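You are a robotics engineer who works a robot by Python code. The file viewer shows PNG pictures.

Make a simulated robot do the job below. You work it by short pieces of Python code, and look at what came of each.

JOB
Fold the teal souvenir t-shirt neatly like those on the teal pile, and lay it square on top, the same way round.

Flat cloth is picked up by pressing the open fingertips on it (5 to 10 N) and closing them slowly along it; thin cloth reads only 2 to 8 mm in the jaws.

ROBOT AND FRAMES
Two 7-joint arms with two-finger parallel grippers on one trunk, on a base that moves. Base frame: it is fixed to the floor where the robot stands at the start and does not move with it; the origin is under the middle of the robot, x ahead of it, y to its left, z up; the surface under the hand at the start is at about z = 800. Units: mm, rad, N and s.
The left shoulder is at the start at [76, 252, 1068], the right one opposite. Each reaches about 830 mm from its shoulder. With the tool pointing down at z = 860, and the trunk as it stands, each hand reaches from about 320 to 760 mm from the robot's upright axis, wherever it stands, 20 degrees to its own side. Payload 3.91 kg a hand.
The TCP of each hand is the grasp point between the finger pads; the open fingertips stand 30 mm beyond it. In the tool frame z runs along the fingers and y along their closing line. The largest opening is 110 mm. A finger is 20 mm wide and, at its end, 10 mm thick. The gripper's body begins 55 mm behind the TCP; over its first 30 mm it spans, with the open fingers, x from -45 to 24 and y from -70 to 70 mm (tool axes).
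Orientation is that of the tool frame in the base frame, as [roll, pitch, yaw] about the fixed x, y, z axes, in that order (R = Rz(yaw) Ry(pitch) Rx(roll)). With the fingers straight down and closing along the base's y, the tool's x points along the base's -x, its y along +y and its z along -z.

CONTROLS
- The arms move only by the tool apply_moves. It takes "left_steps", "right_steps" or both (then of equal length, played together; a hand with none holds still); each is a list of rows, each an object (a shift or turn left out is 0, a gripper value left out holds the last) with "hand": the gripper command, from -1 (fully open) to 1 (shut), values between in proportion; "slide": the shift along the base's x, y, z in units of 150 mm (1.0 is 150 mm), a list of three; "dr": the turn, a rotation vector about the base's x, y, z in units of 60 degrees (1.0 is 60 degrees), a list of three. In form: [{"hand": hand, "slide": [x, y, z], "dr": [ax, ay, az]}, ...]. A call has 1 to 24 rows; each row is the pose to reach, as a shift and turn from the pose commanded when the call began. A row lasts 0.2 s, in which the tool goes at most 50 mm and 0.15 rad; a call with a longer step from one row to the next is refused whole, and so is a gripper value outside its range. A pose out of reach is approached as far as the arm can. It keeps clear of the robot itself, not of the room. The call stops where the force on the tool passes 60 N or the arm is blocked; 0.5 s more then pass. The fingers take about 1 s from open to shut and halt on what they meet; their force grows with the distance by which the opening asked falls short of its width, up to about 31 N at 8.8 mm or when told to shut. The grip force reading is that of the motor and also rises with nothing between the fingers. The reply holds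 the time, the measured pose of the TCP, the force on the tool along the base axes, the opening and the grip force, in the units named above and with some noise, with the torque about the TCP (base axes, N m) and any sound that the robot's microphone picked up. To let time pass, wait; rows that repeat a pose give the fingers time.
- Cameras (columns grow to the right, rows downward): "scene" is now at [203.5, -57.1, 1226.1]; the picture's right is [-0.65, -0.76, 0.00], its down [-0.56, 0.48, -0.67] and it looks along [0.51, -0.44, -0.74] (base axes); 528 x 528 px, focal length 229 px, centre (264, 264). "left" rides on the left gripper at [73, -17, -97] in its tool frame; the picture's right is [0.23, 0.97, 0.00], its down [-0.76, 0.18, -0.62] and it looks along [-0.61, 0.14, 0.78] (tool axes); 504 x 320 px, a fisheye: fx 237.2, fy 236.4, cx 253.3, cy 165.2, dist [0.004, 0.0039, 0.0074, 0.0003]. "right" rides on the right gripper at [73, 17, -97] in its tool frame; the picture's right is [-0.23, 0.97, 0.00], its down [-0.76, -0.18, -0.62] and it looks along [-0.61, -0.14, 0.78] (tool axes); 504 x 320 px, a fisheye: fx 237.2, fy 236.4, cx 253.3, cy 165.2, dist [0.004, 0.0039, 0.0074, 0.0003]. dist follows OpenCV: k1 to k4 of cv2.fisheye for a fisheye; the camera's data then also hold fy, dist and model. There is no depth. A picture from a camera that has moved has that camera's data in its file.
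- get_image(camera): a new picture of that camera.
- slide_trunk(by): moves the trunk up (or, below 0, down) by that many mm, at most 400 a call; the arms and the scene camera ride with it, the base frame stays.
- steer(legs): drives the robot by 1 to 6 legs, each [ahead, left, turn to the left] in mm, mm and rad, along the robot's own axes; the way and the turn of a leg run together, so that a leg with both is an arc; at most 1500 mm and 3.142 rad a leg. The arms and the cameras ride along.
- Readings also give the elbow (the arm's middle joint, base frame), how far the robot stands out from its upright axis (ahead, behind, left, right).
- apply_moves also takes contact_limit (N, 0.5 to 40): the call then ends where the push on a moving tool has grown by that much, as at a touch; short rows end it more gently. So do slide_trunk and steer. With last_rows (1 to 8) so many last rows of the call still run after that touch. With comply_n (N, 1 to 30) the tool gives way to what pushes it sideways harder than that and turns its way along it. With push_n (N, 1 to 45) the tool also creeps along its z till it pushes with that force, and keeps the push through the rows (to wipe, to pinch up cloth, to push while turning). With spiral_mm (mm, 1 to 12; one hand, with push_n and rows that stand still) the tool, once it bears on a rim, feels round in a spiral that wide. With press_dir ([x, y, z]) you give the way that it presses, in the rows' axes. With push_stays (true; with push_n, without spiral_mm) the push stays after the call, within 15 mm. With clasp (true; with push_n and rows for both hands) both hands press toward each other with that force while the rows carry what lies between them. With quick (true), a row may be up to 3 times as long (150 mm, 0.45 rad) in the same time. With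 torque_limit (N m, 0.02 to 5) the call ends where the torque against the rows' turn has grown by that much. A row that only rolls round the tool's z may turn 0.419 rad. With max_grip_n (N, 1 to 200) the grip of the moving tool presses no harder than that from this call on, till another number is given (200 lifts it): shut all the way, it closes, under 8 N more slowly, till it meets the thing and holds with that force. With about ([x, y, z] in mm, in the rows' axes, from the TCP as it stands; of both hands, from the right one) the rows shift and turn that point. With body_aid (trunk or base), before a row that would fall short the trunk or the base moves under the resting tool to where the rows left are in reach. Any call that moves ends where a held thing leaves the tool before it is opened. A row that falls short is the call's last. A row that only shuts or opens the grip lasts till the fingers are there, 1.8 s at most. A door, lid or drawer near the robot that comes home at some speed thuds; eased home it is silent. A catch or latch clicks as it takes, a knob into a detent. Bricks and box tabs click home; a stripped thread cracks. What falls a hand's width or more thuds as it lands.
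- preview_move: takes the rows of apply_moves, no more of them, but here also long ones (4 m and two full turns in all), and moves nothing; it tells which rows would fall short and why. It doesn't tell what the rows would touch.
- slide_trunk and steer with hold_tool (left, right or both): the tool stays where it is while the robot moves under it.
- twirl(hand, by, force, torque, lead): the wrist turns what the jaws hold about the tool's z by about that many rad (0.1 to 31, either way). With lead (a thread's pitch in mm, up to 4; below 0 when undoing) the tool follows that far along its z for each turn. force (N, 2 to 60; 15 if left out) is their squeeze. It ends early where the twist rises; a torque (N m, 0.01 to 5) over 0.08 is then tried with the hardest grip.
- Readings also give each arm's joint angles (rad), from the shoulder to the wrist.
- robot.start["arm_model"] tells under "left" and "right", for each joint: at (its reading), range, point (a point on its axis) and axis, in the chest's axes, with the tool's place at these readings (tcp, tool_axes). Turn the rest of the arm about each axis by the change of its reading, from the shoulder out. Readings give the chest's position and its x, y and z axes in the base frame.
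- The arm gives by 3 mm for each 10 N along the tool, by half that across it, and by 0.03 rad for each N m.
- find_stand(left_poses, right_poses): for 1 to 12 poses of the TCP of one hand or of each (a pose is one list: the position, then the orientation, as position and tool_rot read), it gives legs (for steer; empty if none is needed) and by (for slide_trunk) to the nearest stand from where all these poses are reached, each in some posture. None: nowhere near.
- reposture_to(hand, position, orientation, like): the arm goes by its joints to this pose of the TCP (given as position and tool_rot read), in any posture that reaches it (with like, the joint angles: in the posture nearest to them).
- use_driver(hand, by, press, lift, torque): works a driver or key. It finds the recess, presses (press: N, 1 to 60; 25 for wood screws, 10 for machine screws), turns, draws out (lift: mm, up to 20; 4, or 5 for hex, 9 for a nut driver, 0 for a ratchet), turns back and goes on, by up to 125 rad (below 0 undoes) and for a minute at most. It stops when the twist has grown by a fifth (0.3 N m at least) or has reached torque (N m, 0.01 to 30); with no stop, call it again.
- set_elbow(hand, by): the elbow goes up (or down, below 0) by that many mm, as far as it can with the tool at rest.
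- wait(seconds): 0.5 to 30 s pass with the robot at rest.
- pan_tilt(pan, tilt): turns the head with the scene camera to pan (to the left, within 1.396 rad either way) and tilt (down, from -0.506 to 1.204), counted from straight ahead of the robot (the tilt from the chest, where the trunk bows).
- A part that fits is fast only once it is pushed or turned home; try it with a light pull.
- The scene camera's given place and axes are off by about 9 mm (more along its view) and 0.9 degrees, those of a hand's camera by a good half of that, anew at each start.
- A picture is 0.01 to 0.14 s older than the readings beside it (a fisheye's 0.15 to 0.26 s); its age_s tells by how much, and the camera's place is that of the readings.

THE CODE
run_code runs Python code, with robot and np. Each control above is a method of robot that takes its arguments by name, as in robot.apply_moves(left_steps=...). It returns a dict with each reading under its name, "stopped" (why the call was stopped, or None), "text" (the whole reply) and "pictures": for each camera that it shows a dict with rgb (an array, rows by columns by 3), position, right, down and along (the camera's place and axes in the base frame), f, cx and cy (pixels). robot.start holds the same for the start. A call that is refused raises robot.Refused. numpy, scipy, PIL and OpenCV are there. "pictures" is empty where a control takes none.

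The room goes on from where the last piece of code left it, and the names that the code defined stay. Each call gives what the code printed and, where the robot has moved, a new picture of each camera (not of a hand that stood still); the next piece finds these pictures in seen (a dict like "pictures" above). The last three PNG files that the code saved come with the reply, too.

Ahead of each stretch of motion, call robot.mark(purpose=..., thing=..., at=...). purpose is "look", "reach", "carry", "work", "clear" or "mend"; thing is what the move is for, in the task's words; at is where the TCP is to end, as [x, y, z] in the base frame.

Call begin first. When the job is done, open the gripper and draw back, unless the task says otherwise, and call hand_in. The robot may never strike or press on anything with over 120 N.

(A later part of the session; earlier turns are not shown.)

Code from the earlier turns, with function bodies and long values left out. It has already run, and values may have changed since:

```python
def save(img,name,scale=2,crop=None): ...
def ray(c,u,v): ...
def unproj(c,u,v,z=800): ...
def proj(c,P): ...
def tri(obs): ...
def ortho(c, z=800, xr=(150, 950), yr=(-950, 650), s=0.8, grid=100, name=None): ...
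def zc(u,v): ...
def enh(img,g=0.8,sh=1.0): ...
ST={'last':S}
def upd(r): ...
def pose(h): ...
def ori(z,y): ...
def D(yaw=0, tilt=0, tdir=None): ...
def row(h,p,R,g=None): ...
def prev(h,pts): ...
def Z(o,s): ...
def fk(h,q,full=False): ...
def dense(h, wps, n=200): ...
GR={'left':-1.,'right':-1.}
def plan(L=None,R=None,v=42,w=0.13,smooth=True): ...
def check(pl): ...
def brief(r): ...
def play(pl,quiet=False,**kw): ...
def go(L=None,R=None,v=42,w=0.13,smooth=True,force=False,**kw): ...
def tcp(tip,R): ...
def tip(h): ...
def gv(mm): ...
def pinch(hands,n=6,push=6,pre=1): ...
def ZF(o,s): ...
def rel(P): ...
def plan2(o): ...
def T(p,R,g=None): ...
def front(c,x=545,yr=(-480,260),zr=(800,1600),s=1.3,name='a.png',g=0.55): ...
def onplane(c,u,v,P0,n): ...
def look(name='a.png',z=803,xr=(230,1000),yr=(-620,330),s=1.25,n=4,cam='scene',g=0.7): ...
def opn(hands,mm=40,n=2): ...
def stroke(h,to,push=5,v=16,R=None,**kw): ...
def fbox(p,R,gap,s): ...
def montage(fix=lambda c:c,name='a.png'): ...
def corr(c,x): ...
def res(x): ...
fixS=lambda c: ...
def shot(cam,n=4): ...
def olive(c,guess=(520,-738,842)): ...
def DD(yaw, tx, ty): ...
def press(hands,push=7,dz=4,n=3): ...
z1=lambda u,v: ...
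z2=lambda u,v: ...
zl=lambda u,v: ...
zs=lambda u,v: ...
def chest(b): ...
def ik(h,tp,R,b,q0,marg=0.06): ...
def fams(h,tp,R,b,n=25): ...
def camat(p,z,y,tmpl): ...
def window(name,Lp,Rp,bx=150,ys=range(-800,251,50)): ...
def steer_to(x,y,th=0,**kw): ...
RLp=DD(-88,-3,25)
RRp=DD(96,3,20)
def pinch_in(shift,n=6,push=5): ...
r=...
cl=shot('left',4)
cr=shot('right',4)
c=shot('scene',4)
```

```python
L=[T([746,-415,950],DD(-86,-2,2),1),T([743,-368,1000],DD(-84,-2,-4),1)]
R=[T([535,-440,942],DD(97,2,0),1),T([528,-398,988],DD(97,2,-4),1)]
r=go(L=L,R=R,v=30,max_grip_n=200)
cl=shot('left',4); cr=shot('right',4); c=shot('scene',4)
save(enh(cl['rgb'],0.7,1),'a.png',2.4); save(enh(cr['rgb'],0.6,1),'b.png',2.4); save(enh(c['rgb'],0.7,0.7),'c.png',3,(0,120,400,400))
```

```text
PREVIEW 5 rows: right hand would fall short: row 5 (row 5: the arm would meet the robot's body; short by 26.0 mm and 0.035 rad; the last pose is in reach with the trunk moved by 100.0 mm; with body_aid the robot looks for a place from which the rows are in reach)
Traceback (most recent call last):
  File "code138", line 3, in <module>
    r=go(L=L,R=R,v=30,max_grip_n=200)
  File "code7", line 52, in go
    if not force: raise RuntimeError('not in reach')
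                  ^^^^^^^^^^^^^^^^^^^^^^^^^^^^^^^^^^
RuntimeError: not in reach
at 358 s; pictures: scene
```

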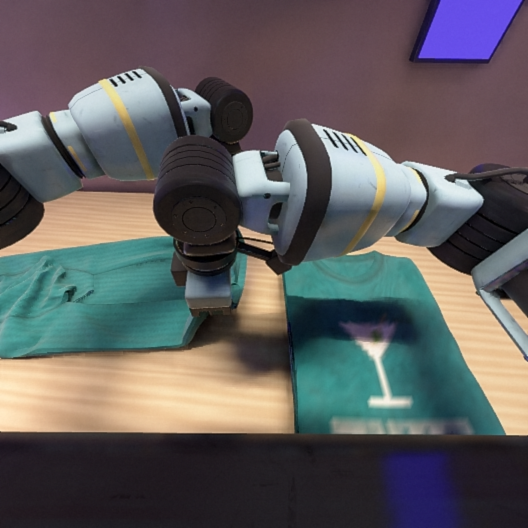

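```python
for yR,zR in ((-450,958),(-425,985),(-425,1030),(-450,1030),(-410,1000)):
    L=[T([758,yR+26,zR+8],DD(-85,-2,0),1)];R=[T([545,yR,zR],DD(97,2,0),1)]
    print(yR,zR,check(plan(L=L,R=R))[:150])
```

```text
-450 958 2 rows: every row is in reach
-425 985 3 rows: every row is in reach
-425 1030 4 rows: every row is in reach
-450 1030 4 rows: every row is in reach
-410 1000 4 rows: every row is in reach
at 358 s; pictures: scene
```

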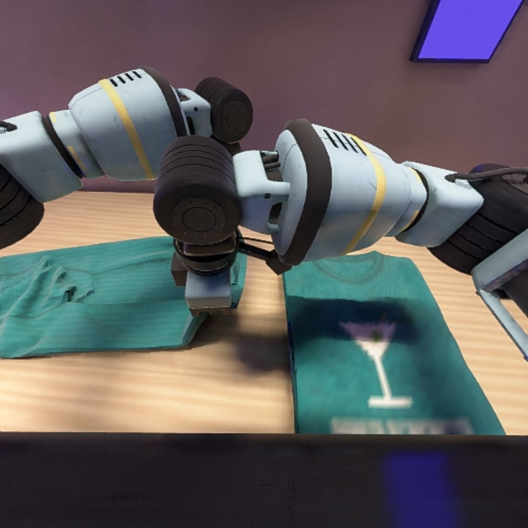

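```python
L=[T([753,-424,958],DD(-86,-2,3),1),T([759,-384,1026],DD(-84,-2,0),1)]
R=[T([545,-446,952],DD(97,2,2),1),T([545,-412,1014],DD(98,2,0),1)]
r=go(L=L,R=R,v=30,max_grip_n=200)
c0=shot('scene',3)
robot.mark(purpose='work',thing='fold the hem of the teal t-shirt up to the shoulders',at=[512,-125,1044])
r=steer_to(115,-260,0)
cl=shot('left',4); cr=shot('right',4); c=shot('scene',4)
save(enh(cl['rgb'],0.7,1),'a.png',2.4); save(enh(cr['rgb'],0.6,1),'b.png',2.4); save(enh(c['rgb'],0.7,0.7),'c.png',2.6,(0,120,528,440))
```

```text
t 360.5 stopped: None chest [207.1, -548.6, 1070.9] ["left joints allow a turn about the tool's z of: [2.269, -3.84]", "right joints allow a turn about the tool's z of: [2.269, 0.0]"]
left: p=[760.2, -383.7, 1055.6] z=[-0.03  0.   -1.  ] y=[ 0.99  0.11 -0.03] F=[-0.3, 0.0, -0.5] gap=4.1 gf=27.1 q=[2.45, 0.37, -1.55, 1.08, 1.79, -1.86, -0.71] el=[529.0, -205.0, 1161.0]
right: p=[544.8, -412.4, 1044.0] z=[ 0.04 -0.   -1.  ] y=[-0.99 -0.14 -0.04] F=[0.6, 0.1, -0.2] gap=6.9 gf=3.7 q=[2.57, -0.16, -1.49, 1.4, 1.95, -1.65, -0.12] el=[516.0, -718.0, 1198.0]
t 364.6 stopped: None chest [174.3, -261.0, 1071.5] []
left: p=[727.7, -96.8, 1055.3] z=[-0.03  0.01 -1.  ] y=[ 0.99  0.11 -0.03] F=[-0.1, 0.1, -0.3] gap=4.1 gf=27.3 q=[2.45, 0.36, -1.55, 1.08, 1.79, -1.86, -0.71] el=[497.0, 81.0, 1161.0]
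right: p=[511.9, -124.9, 1044.1] z=[ 0.04  0.   -1.  ] y=[-0.99 -0.14 -0.04] F=[0.3, 0.0, -0.1] gap=6.9 gf=4.5 q=[2.57, -0.16, -1.49, 1.4, 1.95, -1.65, -0.12] el=[484.0, -431.0, 1198.0]
[113.5, -263.2, -0.001]
at 365 s; pictures: scene, right, left, a.png, b.png, c.png
```

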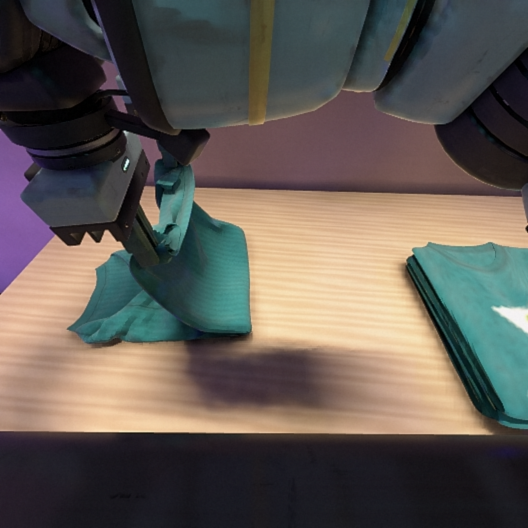

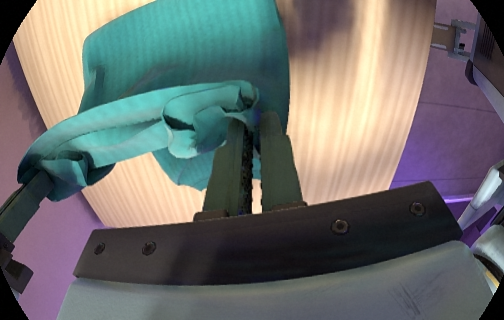

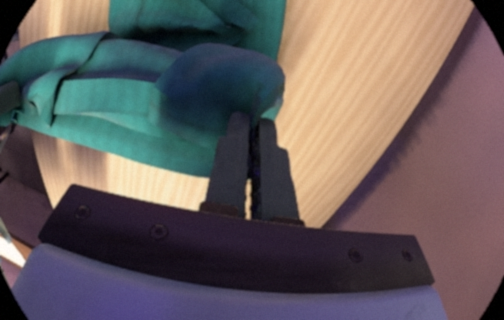

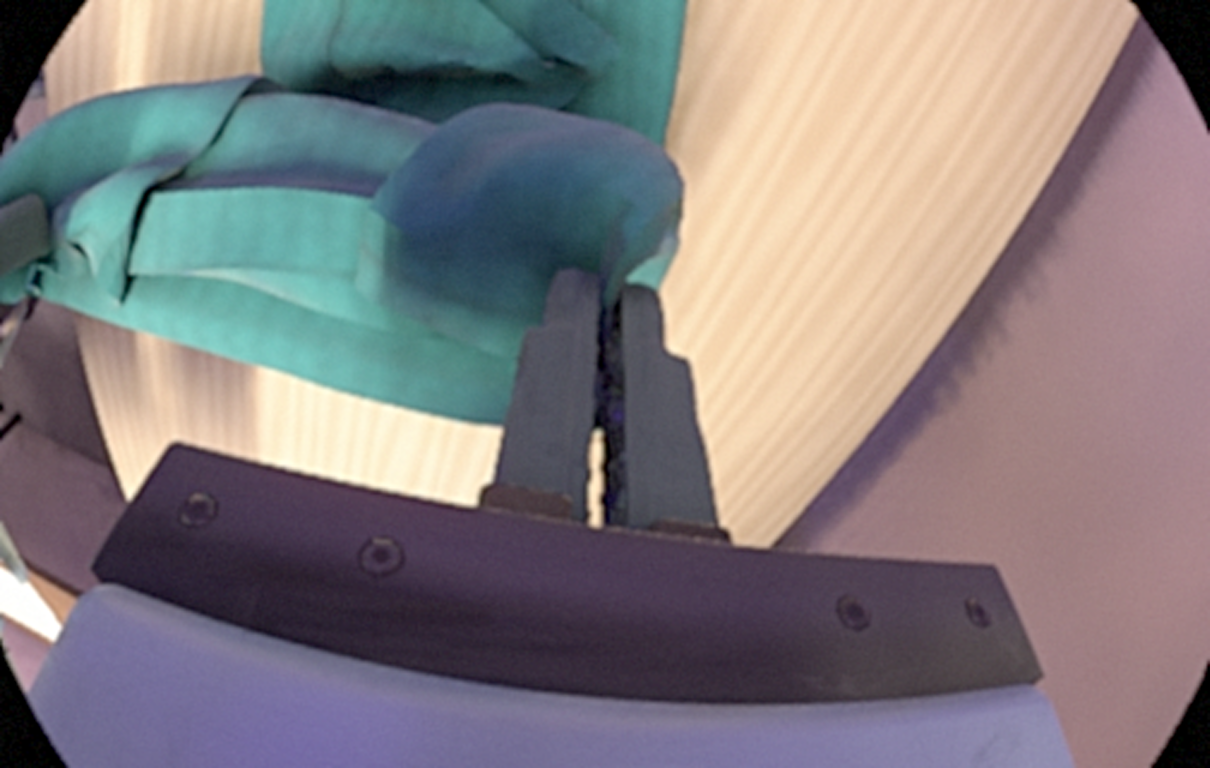

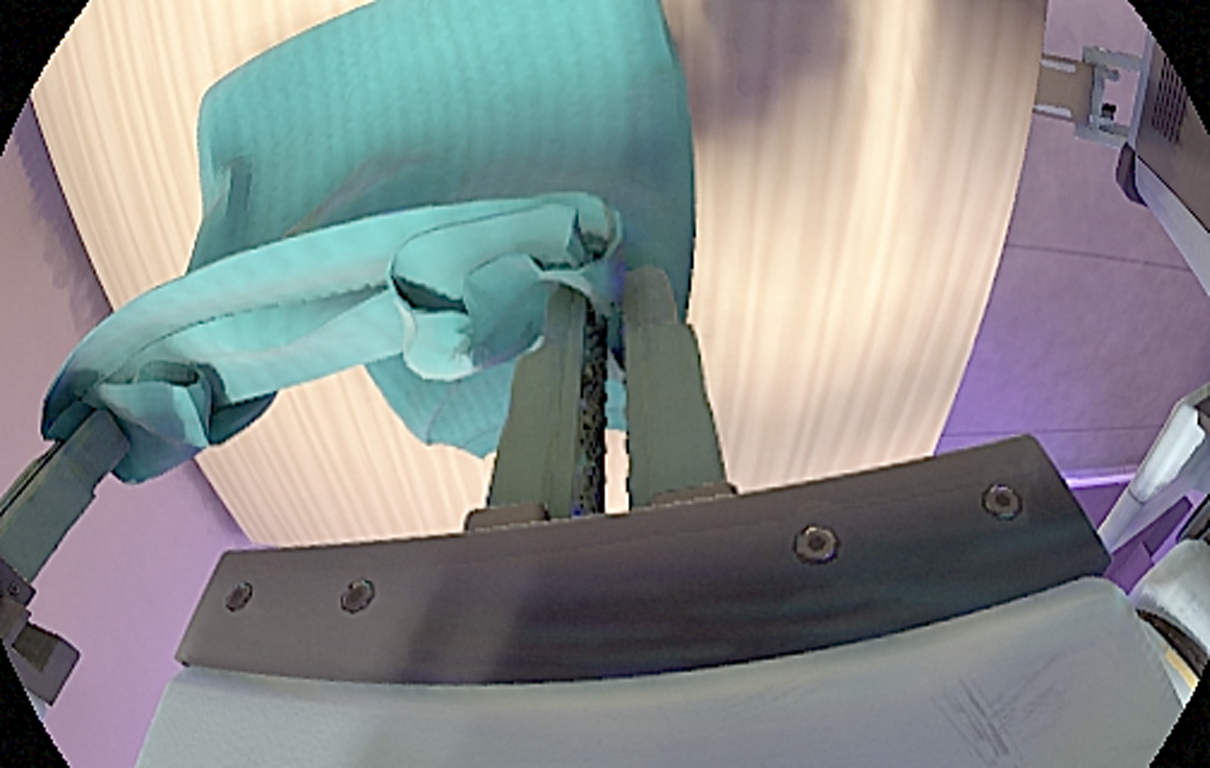

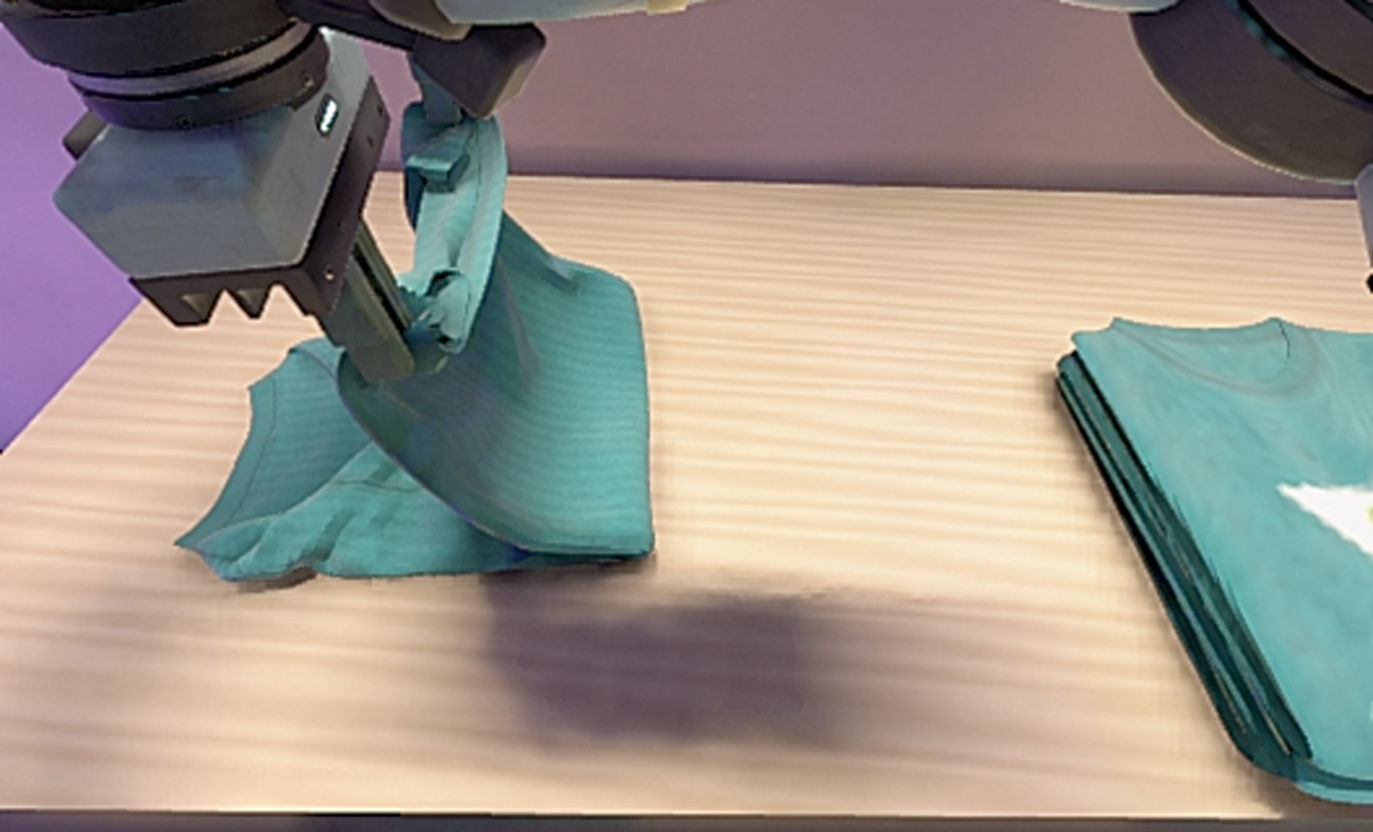

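```python
for uv in ((652,548),(630,285),(178,545),(250,386),(228,580),(290,348)):
    print(uv,unproj(c,uv[0]/2.6,120+uv[1]/2.6,812).round())
robot.mark(purpose='work',thing='fold the hem of the teal t-shirt up to the shoulders',at=[512,-125,1044])
r=steer_to(130,30,0,hold_tool='both')
print(r['text'][:200])
c=look('a.png',z=810,xr=(400,880),yr=(-350,220),s=2,n=4)
save(enh(c['rgb'],0.7,0.7),'c.png',2.6,(0,120,528,440))
```

```text
(652, 548) [ 508. -238.  812.]
(630, 285) [ 792. -206.  812.]
(178, 545) [512. 105. 812.]
(250, 386) [660. 122. 812.]
(228, 580) [486.  57. 812.]
(290, 348) [705. 106. 812.]
t 368.8 stopped: None chest [183.2, -103.9, 1070.9] ['cut short: leg 1']
left: p=[727.6, -100.1, 1055.4] z=[-0.04  0.01 -1.  ] y=[ 0.99  0.11 -0.04] F=[-0.4, 0.2, -0.3] gap=4.1 gf=26.9 q=[2.45, -0.05, -1.52, 0.75, 1.78, -1.85, -0.62] el=[515.0, 100.0, 1163.0]
right: p=[512.0, -127.0, 1044.2] z=[ 0.04 -0.   -1.  ] y=[-0.99 -0.14 -0.04] F=[0.4, 0.1, 0.1] gap=6.9 gf=5.0 q=[2.55, 0.32, -1.46, 1.91, 1.98, -1.66, -0.08] el=[496.0, -433.0, 1193.0]
[122.5, -102.2, -0.003]
time_s: 368.8
left_position: [727.6, -100.1, 1055.4]
left_tool_rot: [-3.105, -0.009, 1.676]
left_contact_force: [-0.4, 0.2, -0.3]
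left_moment: [-0.04, -0.01, -0.04]
left_finger_gap: 4.1
left_finger_fo
at 369 s; pictures: scene, left, a.png, c.png
```

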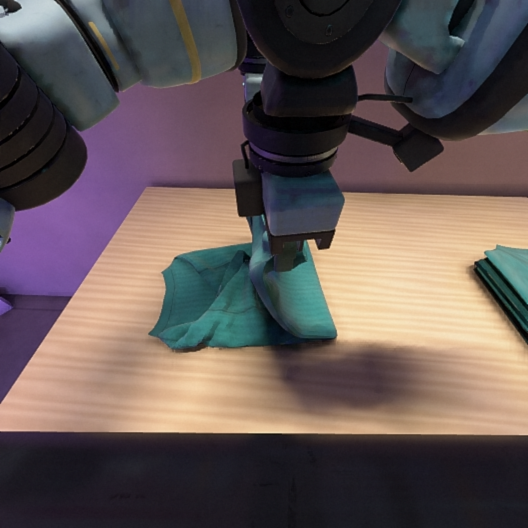

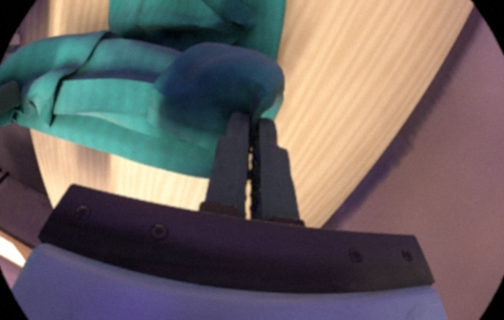

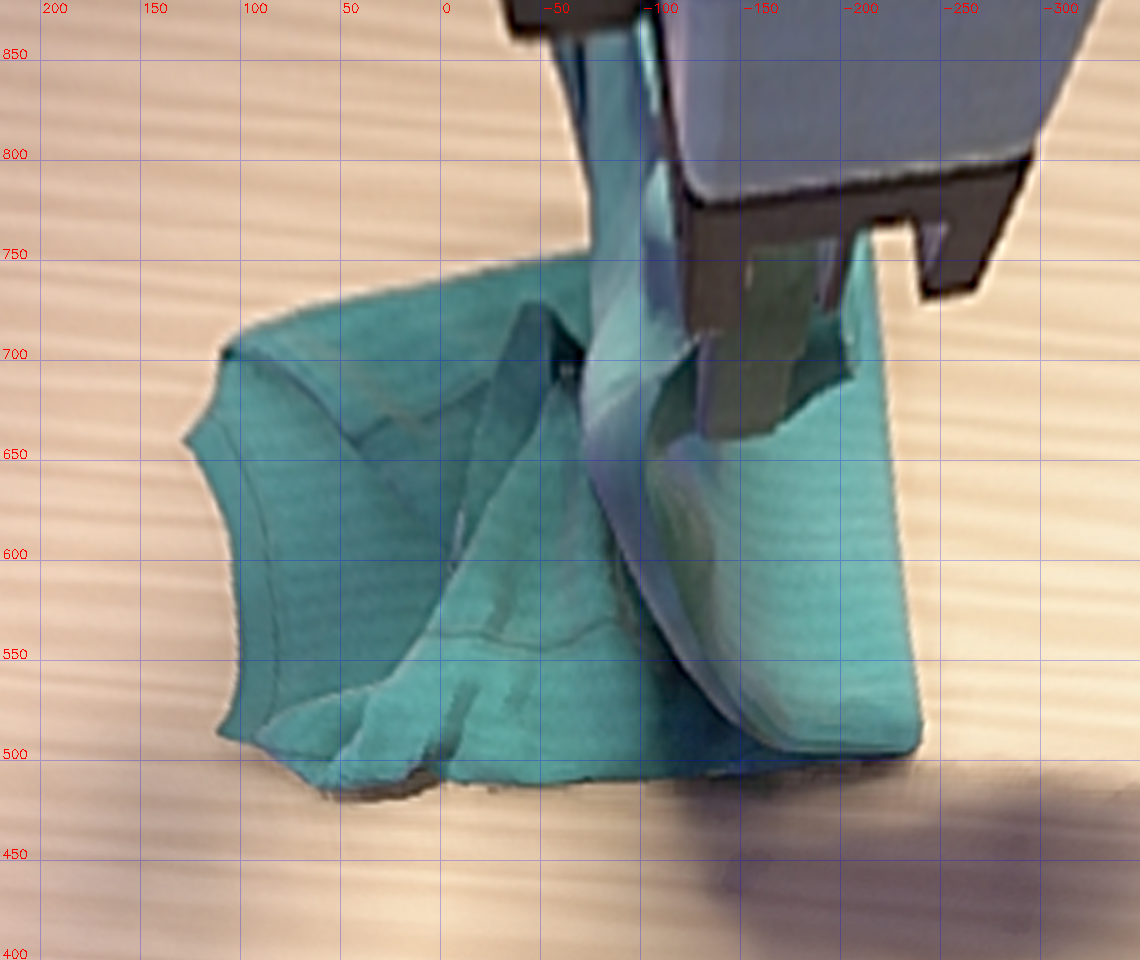

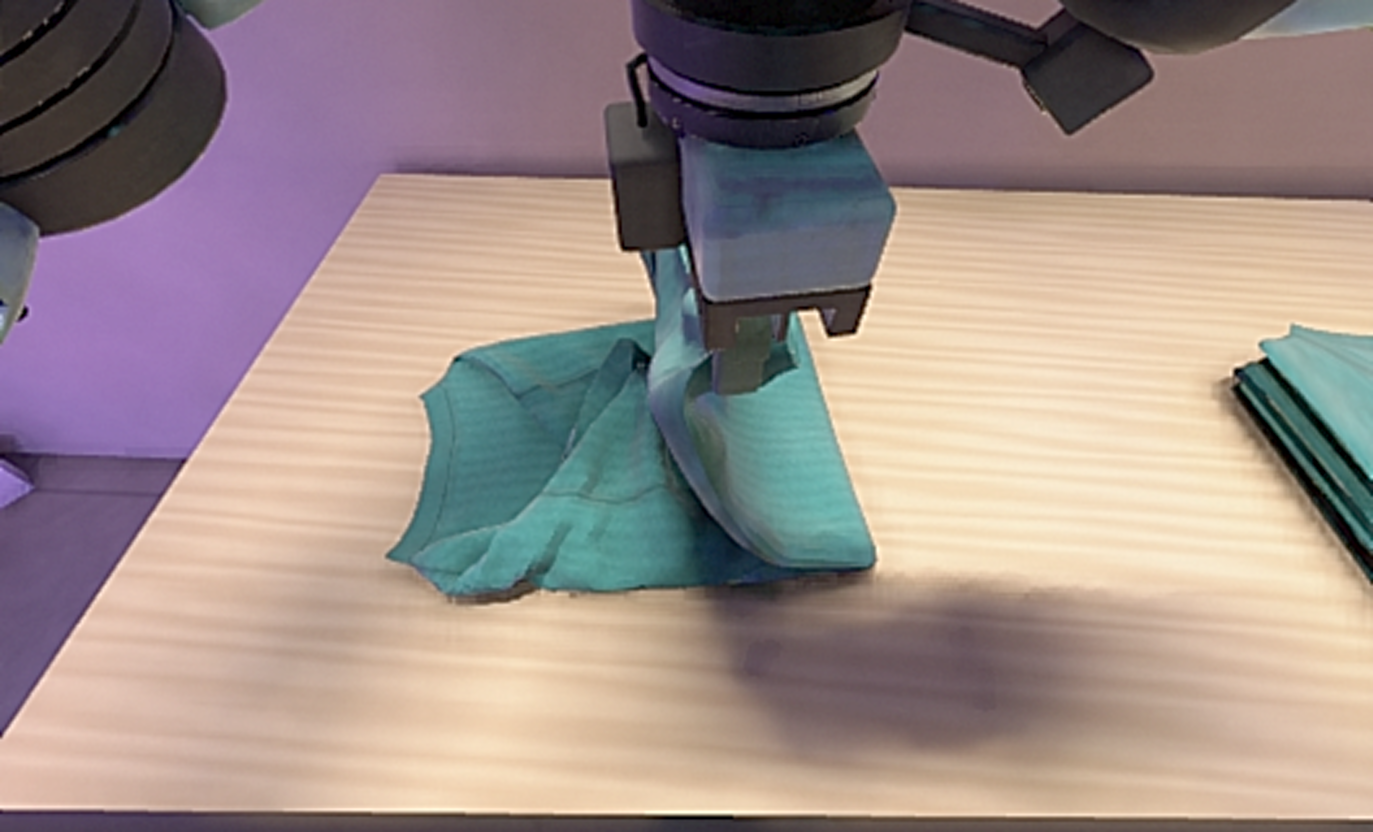

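```python
print(ST['last']['text'][-500:])
L=[T([722,-55,980],DD(-82,-2,-8),1),T([716,-8,932],DD(-80,-2,-18),1)]
R=[T([510,-88,970],DD(99,2,-8),1),T([506,-46,924],DD(101,2,-16),1)]
print(check(plan(L=L,R=R,v=28)))
```

```text
0.1]
right_moment: [0.0, 0.02, 0.01]
right_finger_gap: 6.9
right_finger_force: 5.0
right_joint angles: [2.548, 0.319, -1.457, 1.911, 1.983, -1.663, -0.079]
right_elbow: [495.9, -433.0, 1193.0]
trunk travel left (down, up): [-323.0, 191.0]
robot x, y, heading: [122.5, -102.2, -0.003]
stands out: [670.0, 310.0, 310.0, 380.0]
chest position: [183.2, -103.9, 1070.9]
chest axes: [[0.8446, -0.0023, -0.5354], [0.0027, 1.0, 0.0001], [0.5354, -0.0015, 0.8446]]
head pan, tilt: [0.0, 0.88]
cut short: leg 1
5 rows: every row is in reach
at 369 s; pictures: scene
```

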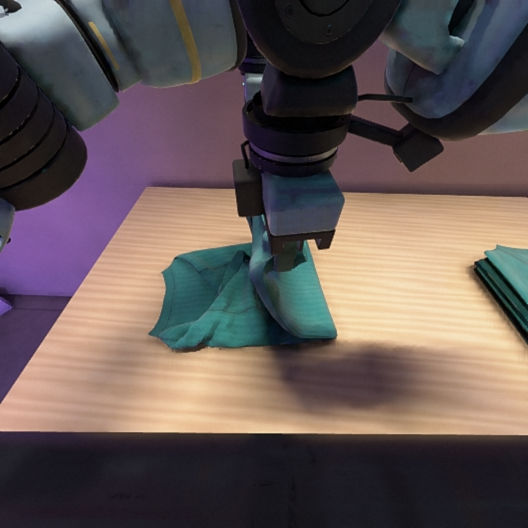

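```python
robot.mark(purpose='work',thing='fold the hem of the teal t-shirt up to the shoulders',at=[506,-38,953])
r=go(L=L,R=R,v=28)
r=steer_to(125,30,0,hold_tool='both')
print(r['text'][-120:])
c=look('a.png',z=810,xr=(400,880),yr=(-350,220),s=2,n=4)
cl=shot('left',4); cr=shot('right',4)
save(enh(cl['rgb'],0.7,1),'b.png',2); save(enh(cr['rgb'],0.6,1),'c.png',2)
```

```text
t 370.2 stopped: None chest [183.3, -103.4, 1072.2] ["left joints allow a turn about the tool's z of: [2.443, -4.014]", "right joints allow a turn about the tool's z of: [2.793, -2.967]"]
left: p=[716.5, 1.5, 959.9] z=[-0.03 -0.31 -0.95] y=[ 0.98  0.16 -0.08] F=[0.1, -0.1, -0.4] gap=4.1 gf=27.2 q=[2.2, 0.48, -1.43, 1.36, 1.81, -1.52, -0.49] el=[509.0, 276.0, 1086.0]
right: p=[505.2, -37.2, 952.8] z=[ 0.03 -0.28 -0.96] y=[-0.98 -0.18  0.02] F=[0.2, -0.5, 0.4] gap=6.9 gf=4.4 q=[2.47, -0.1, -1.66, 1.63, 1.9, -1.72, -0.06] el=[510.0, -292.0, 1167.0]
t 376.4 stopped: stopped in leg 1: the robot was blocked (the scanner: something stands in the base's way); the commanded pose is now the measured one chest [185.4, 18.4, 1070.7] ['stops so far: 1', "stopped in leg 1: the robot was blocked (the scanner: something stands in the base's way); the commanded pose is now the measured one"]
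left: p=[716.9, -1.5, 960.3] z=[-0.03 -0.31 -0.95] y=[ 0.98  0.16 -0.09] F=[0.2, 0.1, 0.0] gap=4.1 gf=26.9 q=[2.21, 0.17, -1.44, 1.16, 1.78, -1.49, -0.38] el=[535.0, 296.0, 1090.0]
right: p=[504.7, -40.1, 952.7] z=[ 0.03 -0.27 -0.96] y=[-0.98 -0.18  0.02] F=[0.0, -0.3, 0.5] gap=6.9 gf=4.3 q=[2.48, 0.27, -1.66, 2.02, 1.88, -1.71, -0.05] el=[512.0, -294.0, 1170.0]
[124.7, 17.0, -0.003]
g 1: the robot was blocked (the scanner: something stands in the base's way); the commanded pose is now the measured one
at 376 s; pictures: scene, right, left, a.png, b.png, c.png
```

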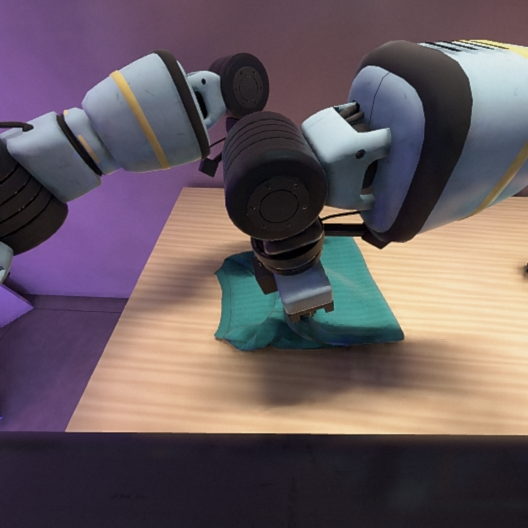

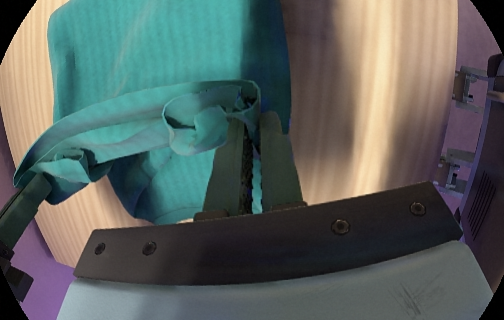

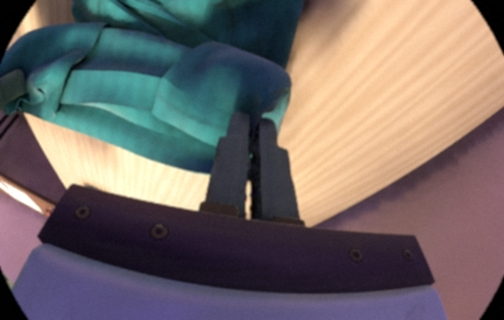

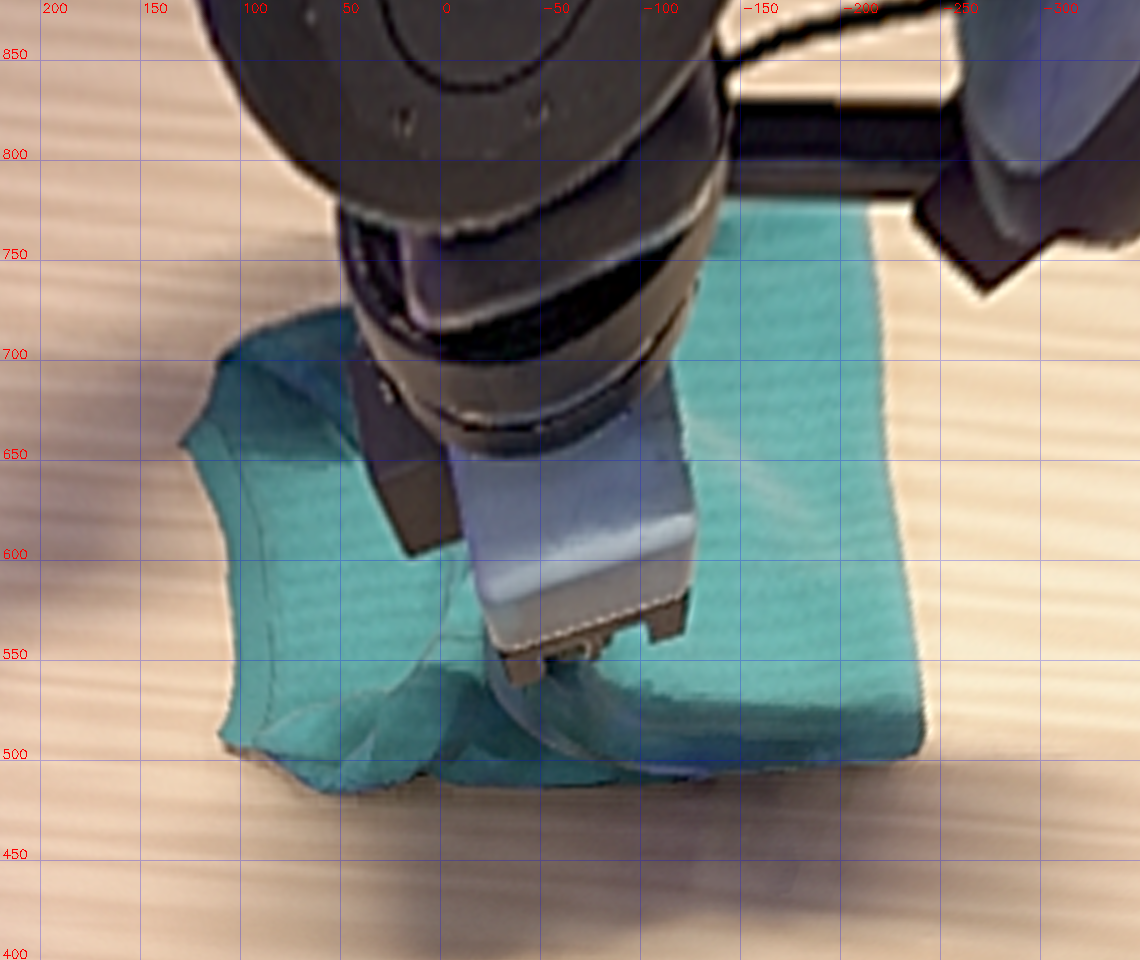

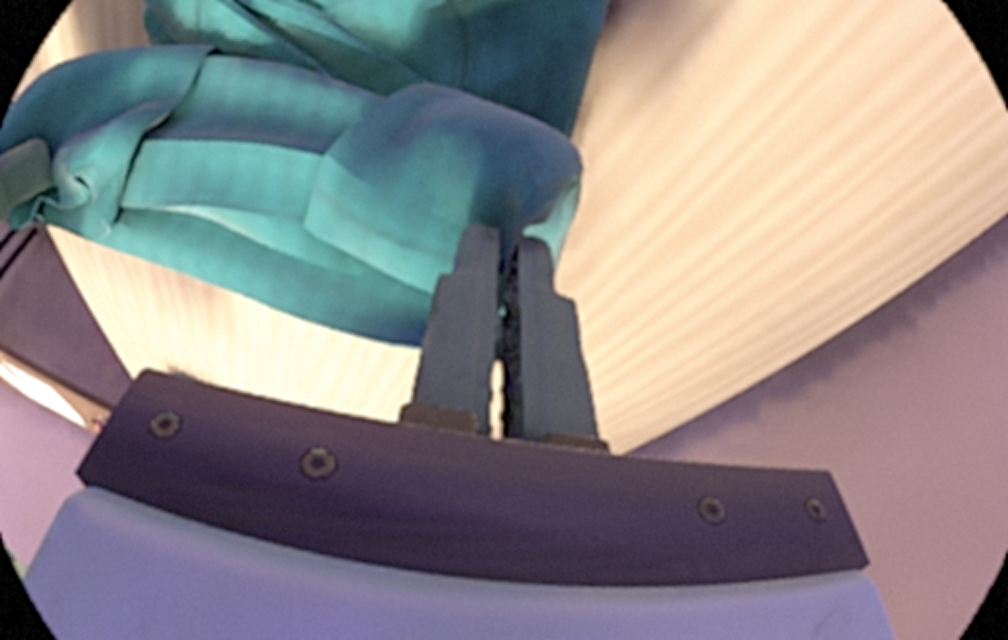

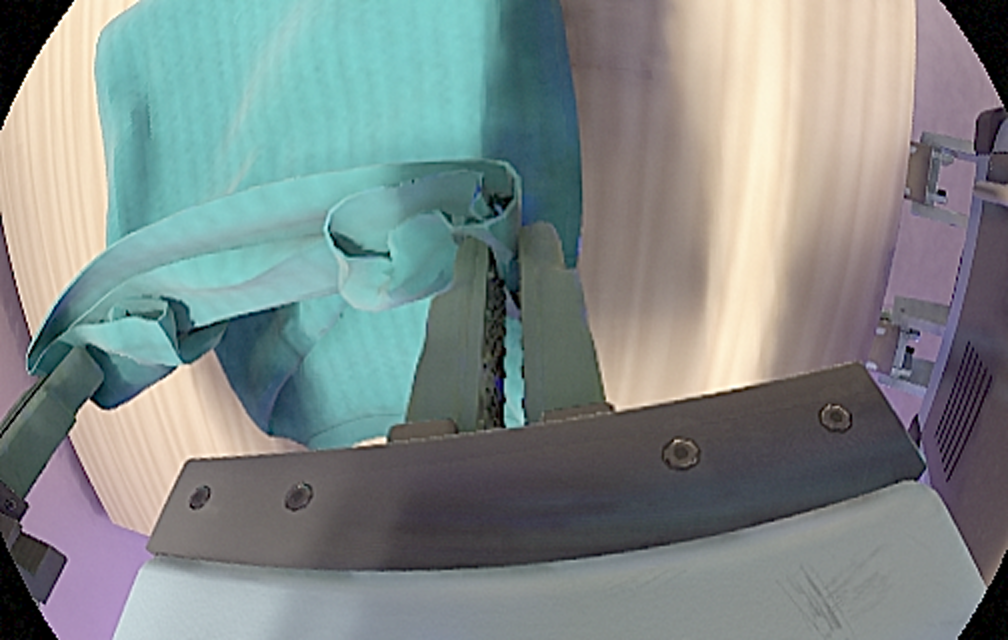

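```python
for tl,tr in ((-44,-60),(-44,-52),(-44,-45),(-40,-38)):
    L=[T([712,30,890],DD(-79,-2,-30),1),T([706,68,838],DD(-78,-2,tl),1)]
    R=[T([502,-10,888],DD(102,2,tr*0.65),1),T([499,26,848],DD(103,2,tr),1)]
    print(tl,tr,check(plan(L=L,R=R,v=28))[:260])
```

```text
-44 -60 6 rows: right hand would fall short: row 4, 5, 6 (row 4: the arm would meet the robot's body; short by 9.0 mm and 0.052 rad; no clear posture reaches the last pose from here; it does with the base 0.0 mm ahead and 100.0 to the left and the trunk moved by 150.0
-44 -52 5 rows: right hand would fall short: row 4, 5 (row 4: the arm would meet the robot's body; short by 23.0 mm and 0.122 rad; no clear posture reaches the last pose from here; it does with the base 71.0 mm ahead and 71.0 to the left; it does with the tool turned 
-44 -45 5 rows: right hand would fall short: row 4, 5 (row 4: the arm would meet the robot's body; short by 10.0 mm and 0.052 rad; no clear posture reaches the last pose from here; it does with the base 71.0 mm ahead and 71.0 to the left; it does with the tool turned 
-40 -38 5 rows: every row is in reach
at 376 s; pictures: scene
```

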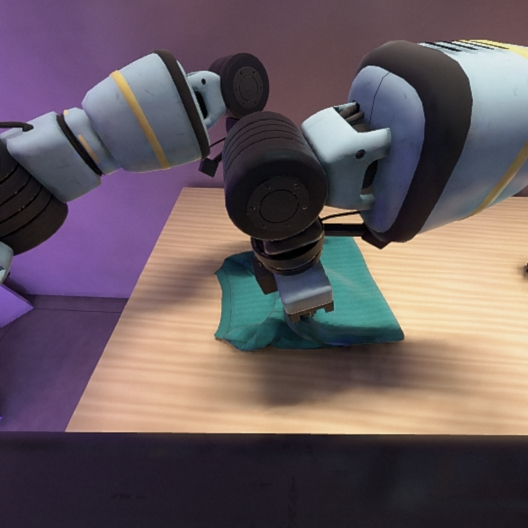

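```python
for tl,tr,lx in ((-44,-45,-6),(-44,-50,-8),(-44,-55,-10),(-44,-50,-14),(-44,-58,-16)):
    L=[T([712,30,890],DD(-79,-2+lx*0.5,-30),1),T([706,68,838],DD(-78,-2+lx,tl),1)]
    R=[T([502,-10,888],DD(102,lx*0.6,tr*0.65),1),T([499,26,848],DD(103,lx,tr),1)]
    print(tl,tr,lx,check(plan(L=L,R=R,v=28))[:200])
```

```text
-44 -45 -6 5 rows: right hand would fall short: row 5 (row 5: the arm would meet the robot's body; short by 22.0 mm and 0.105 rad; no clear posture reaches the last pose from here; it does with the base 71.0 mm 
-44 -50 -8 6 rows: right hand would fall short: row 5, 6 (row 5: the arm would meet the robot's body; short by 18.0 mm and 0.087 rad; no clear posture reaches the last pose from here; it does with the base 71.0 
-44 -55 -10 6 rows: right hand would fall short: row 5, 6 (row 5: the arm would meet the robot's body; short by 22.0 mm and 0.122 rad; no clear posture reaches the last pose from here; it does with the base 71.0 
-44 -50 -14 6 rows: right hand would fall short: row 5, 6 (row 5: the arm would meet the robot's body; short by 9.0 mm and 0.052 rad; no clear posture reaches the last pose from here; it does with the base 71.0 m
-44 -58 -16 7 rows: right hand would fall short: row 5, 6, 7 (row 5: the arm would meet the robot's body; short by 10.0 mm and 0.052 rad; no clear posture reaches the last pose from here; it does with the base 0.
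at 376 s; pictures: scene
```

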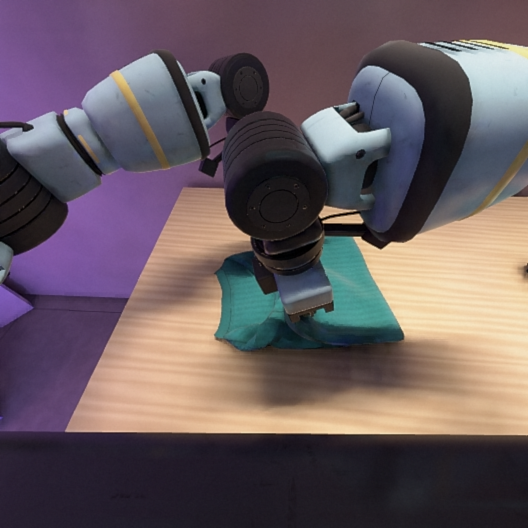

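```python
L=[T([712,30,890],DD(-79,-2,-30),1),T([706,68,838],DD(-78,-2,-43),1)]
R=[T([502,-10,888],DD(102,2,-26),1),T([499,26,848],DD(103,2,-38),1)]
r=go(L=L,R=R,v=24)
cl=shot('left',4); cr=shot('right',4); c=shot('scene',4)
save(enh(cl['rgb'],0.7,1),'a.png',2.2); save(enh(cr['rgb'],0.6,1),'b.png',2.2); save(enh(c['rgb'],0.6,1),'c.png',4,(130,180,450,400))
```

```text
t 378.7 stopped: None chest [185.3, 18.6, 1071.0] ["left joints allow a turn about the tool's z of: [2.443, -4.014]", "right joints allow a turn about the tool's z of: [0.0, -2.967]", 'stops so far: 1']
left: p=[706.5, 89.4, 859.9] z=[-0.03 -0.68 -0.73] y=[ 0.97  0.15 -0.18] F=[0.4, -0.6, 0.6] gap=4.1 gf=27.1 q=[1.84, 0.58, -1.3, 1.47, 1.87, -1.12, -0.61] el=[486.0, 429.0, 982.0]
right: p=[498.2, 44.5, 871.6] z=[ 0.03 -0.61 -0.79] y=[-0.98 -0.18  0.1 ] F=[-0.4, -1.1, 0.4] gap=6.9 gf=4.0 q=[2.28, -0.21, -1.81, 1.59, 1.81, -1.96, -0.01] el=[519.0, -136.0, 1100.0]
at 387 s; pictures: scene, right, left, a.png, b.png, c.png
```

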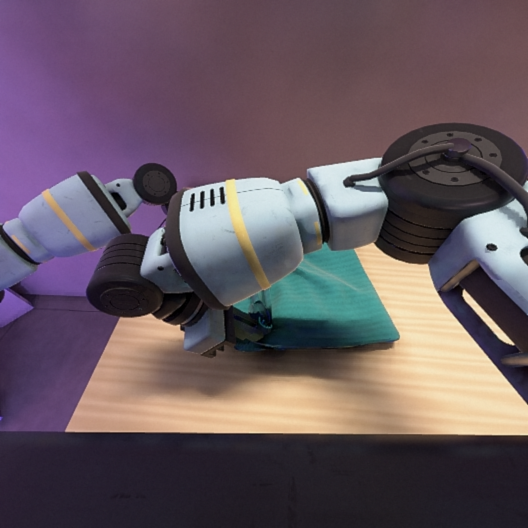

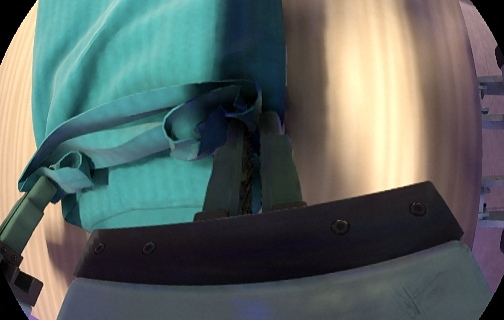

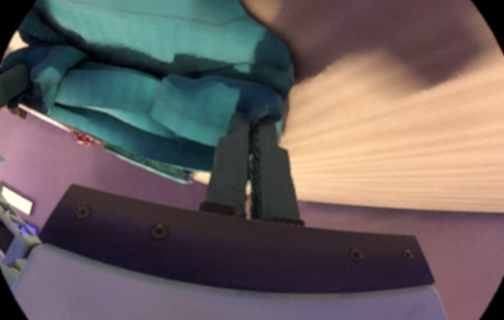

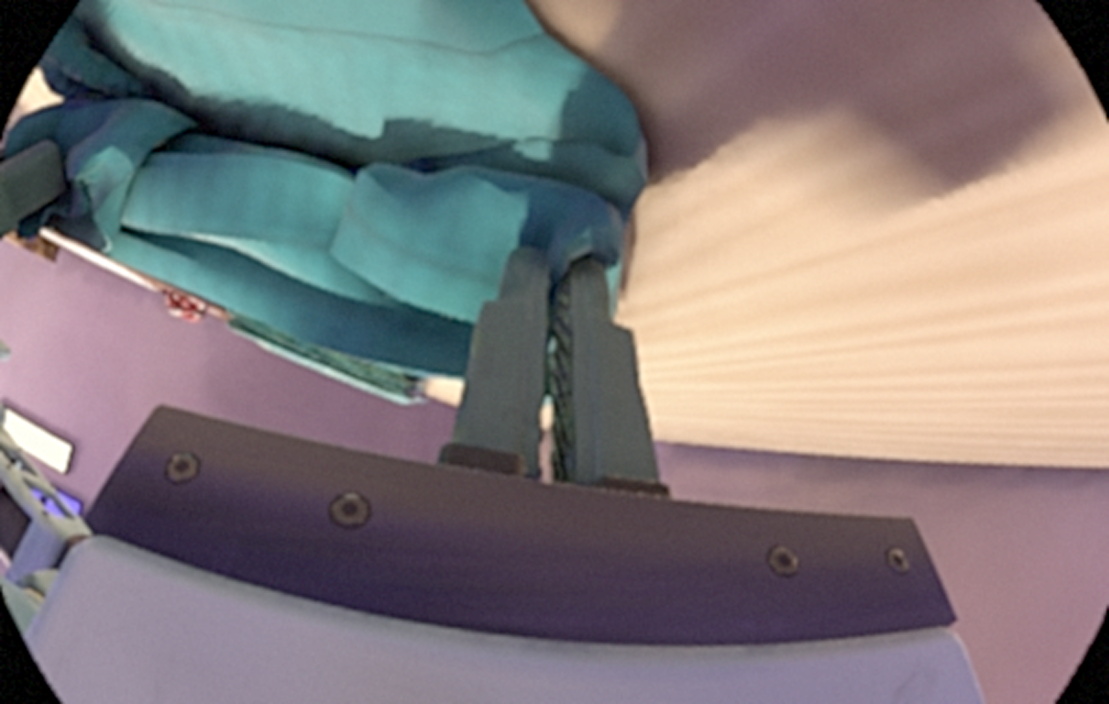

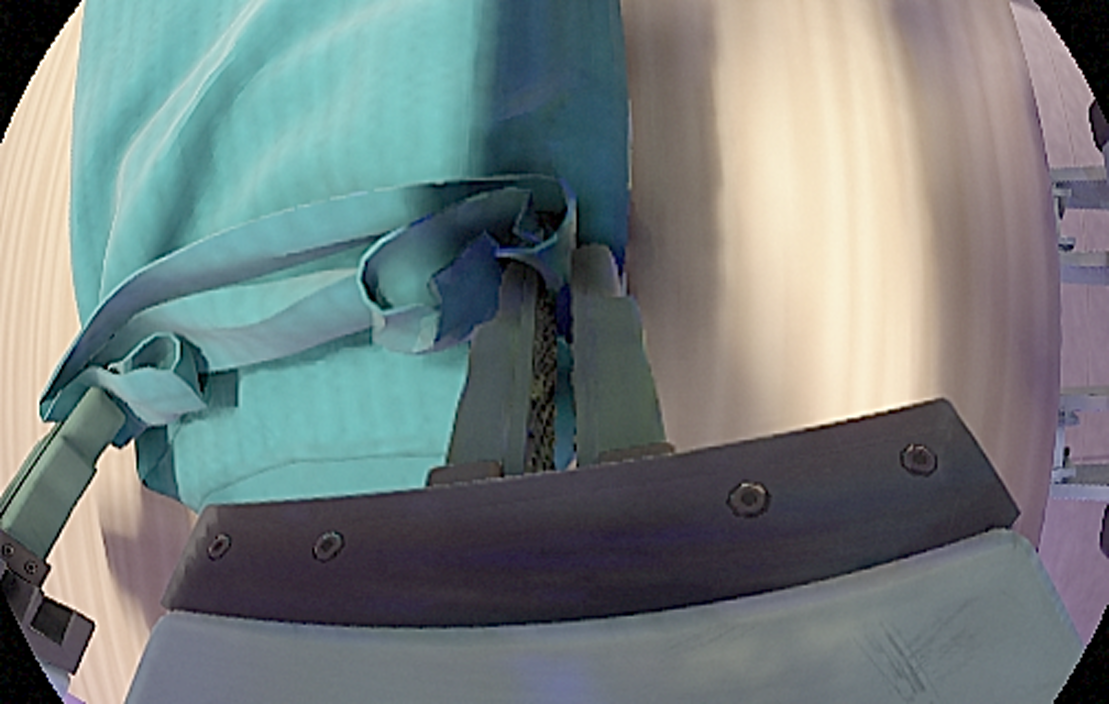

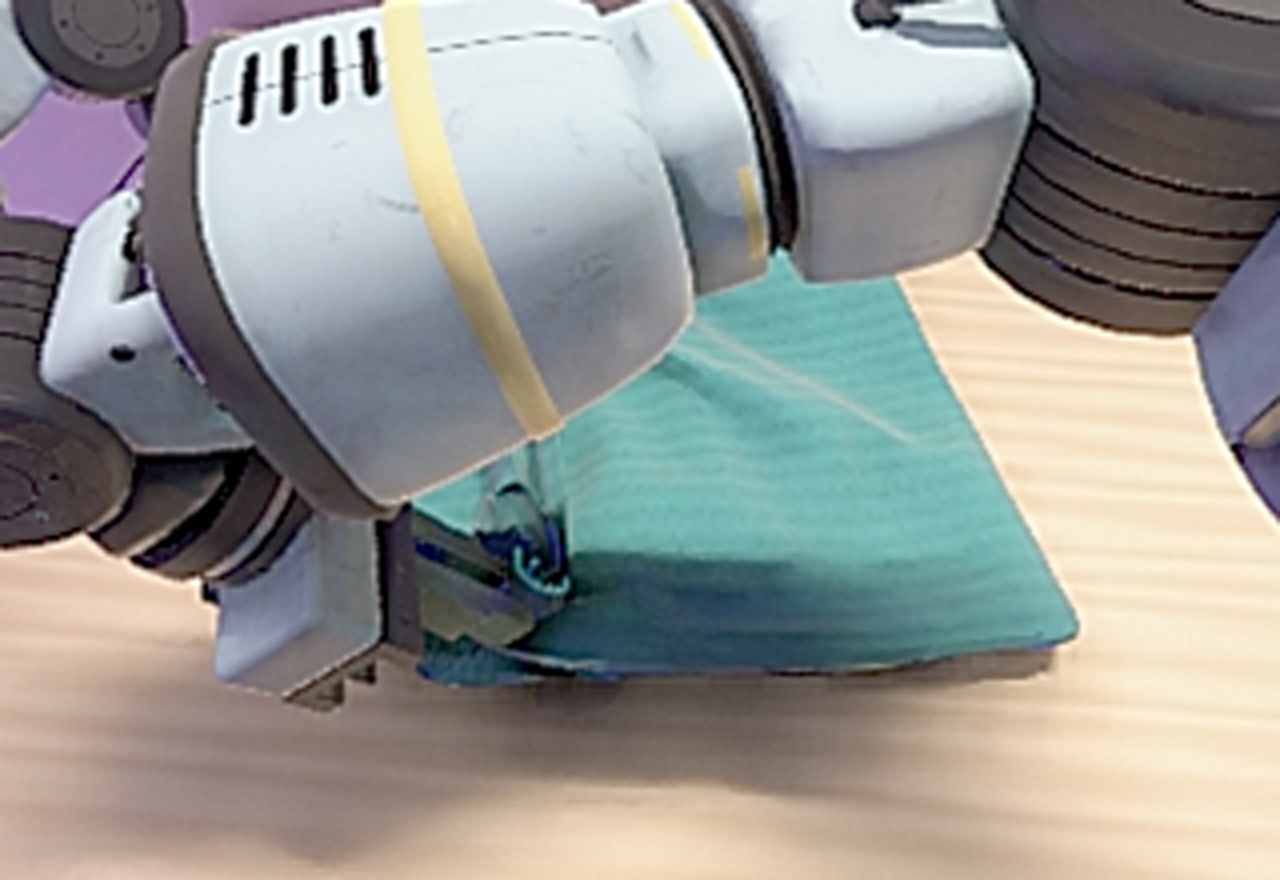

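```python
robot.mark(purpose='clear',thing='teal t-shirt',at=[497,106,920])
L=[T([706,68,835],DD(-78,-2,-43),gv(20)),T([708,95,834],DD(-78,-2,-38),gv(26)),T([712,130,848],DD(-79,-2,-30),gv(30)),T([714,150,890],DD(-80,-2,-22),gv(40))]
R=[T([499,26,845],DD(103,2,-38),gv(22)),T([497,52,844],DD(102,1,-30),gv(28)),T([495,84,856],DD(101,0,-20),gv(30)),T([496,98,892],DD(100,0,-10),gv(40))]
pl=plan(L=L,R=R,v=12); print(check(pl))
r=go(L=L,R=R,v=12)
cl=shot('left',6); cr=shot('right',6); c=shot('scene',6)
save(enh(cl['rgb'],0.7,1),'a.png',2.2); save(enh(cr['rgb'],0.6,1),'b.png',2.2); save(enh(c['rgb'],0.6,1),'c.png',4,(130,180,450,400))
```

```text
10 rows: every row is in reach
t 392.1 stopped: None chest [185.5, 18.4, 1070.2] ["left joints allow a turn about the tool's z of: [2.443, -3.665]", "right joints allow a turn about the tool's z of: [3.142, -2.967]", 'stops so far: 1']
left: p=[715.1, 160.4, 918.0] z=[-0.03 -0.37 -0.93] y=[ 0.98  0.16 -0.1 ] F=[0.2, 0.1, 0.0] gap=39.8 gf=0.2 q=[2.08, 0.6, -1.38, 1.44, 1.79, -1.46, -0.55] el=[494.0, 435.0, 1049.0]
right: p=[496.5, 103.0, 921.6] z=[-0.   -0.17 -0.99] y=[-0.98 -0.18  0.03] F=[0.0, -0.5, 0.4] gap=40.7 gf=0.0 q=[2.32, -0.1, -1.58, 1.67, 1.78, -1.69, 0.01] el=[525.0, -171.0, 1118.0]
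at 392 s; pictures: scene, right, left, a.png, b.png, c.png
```

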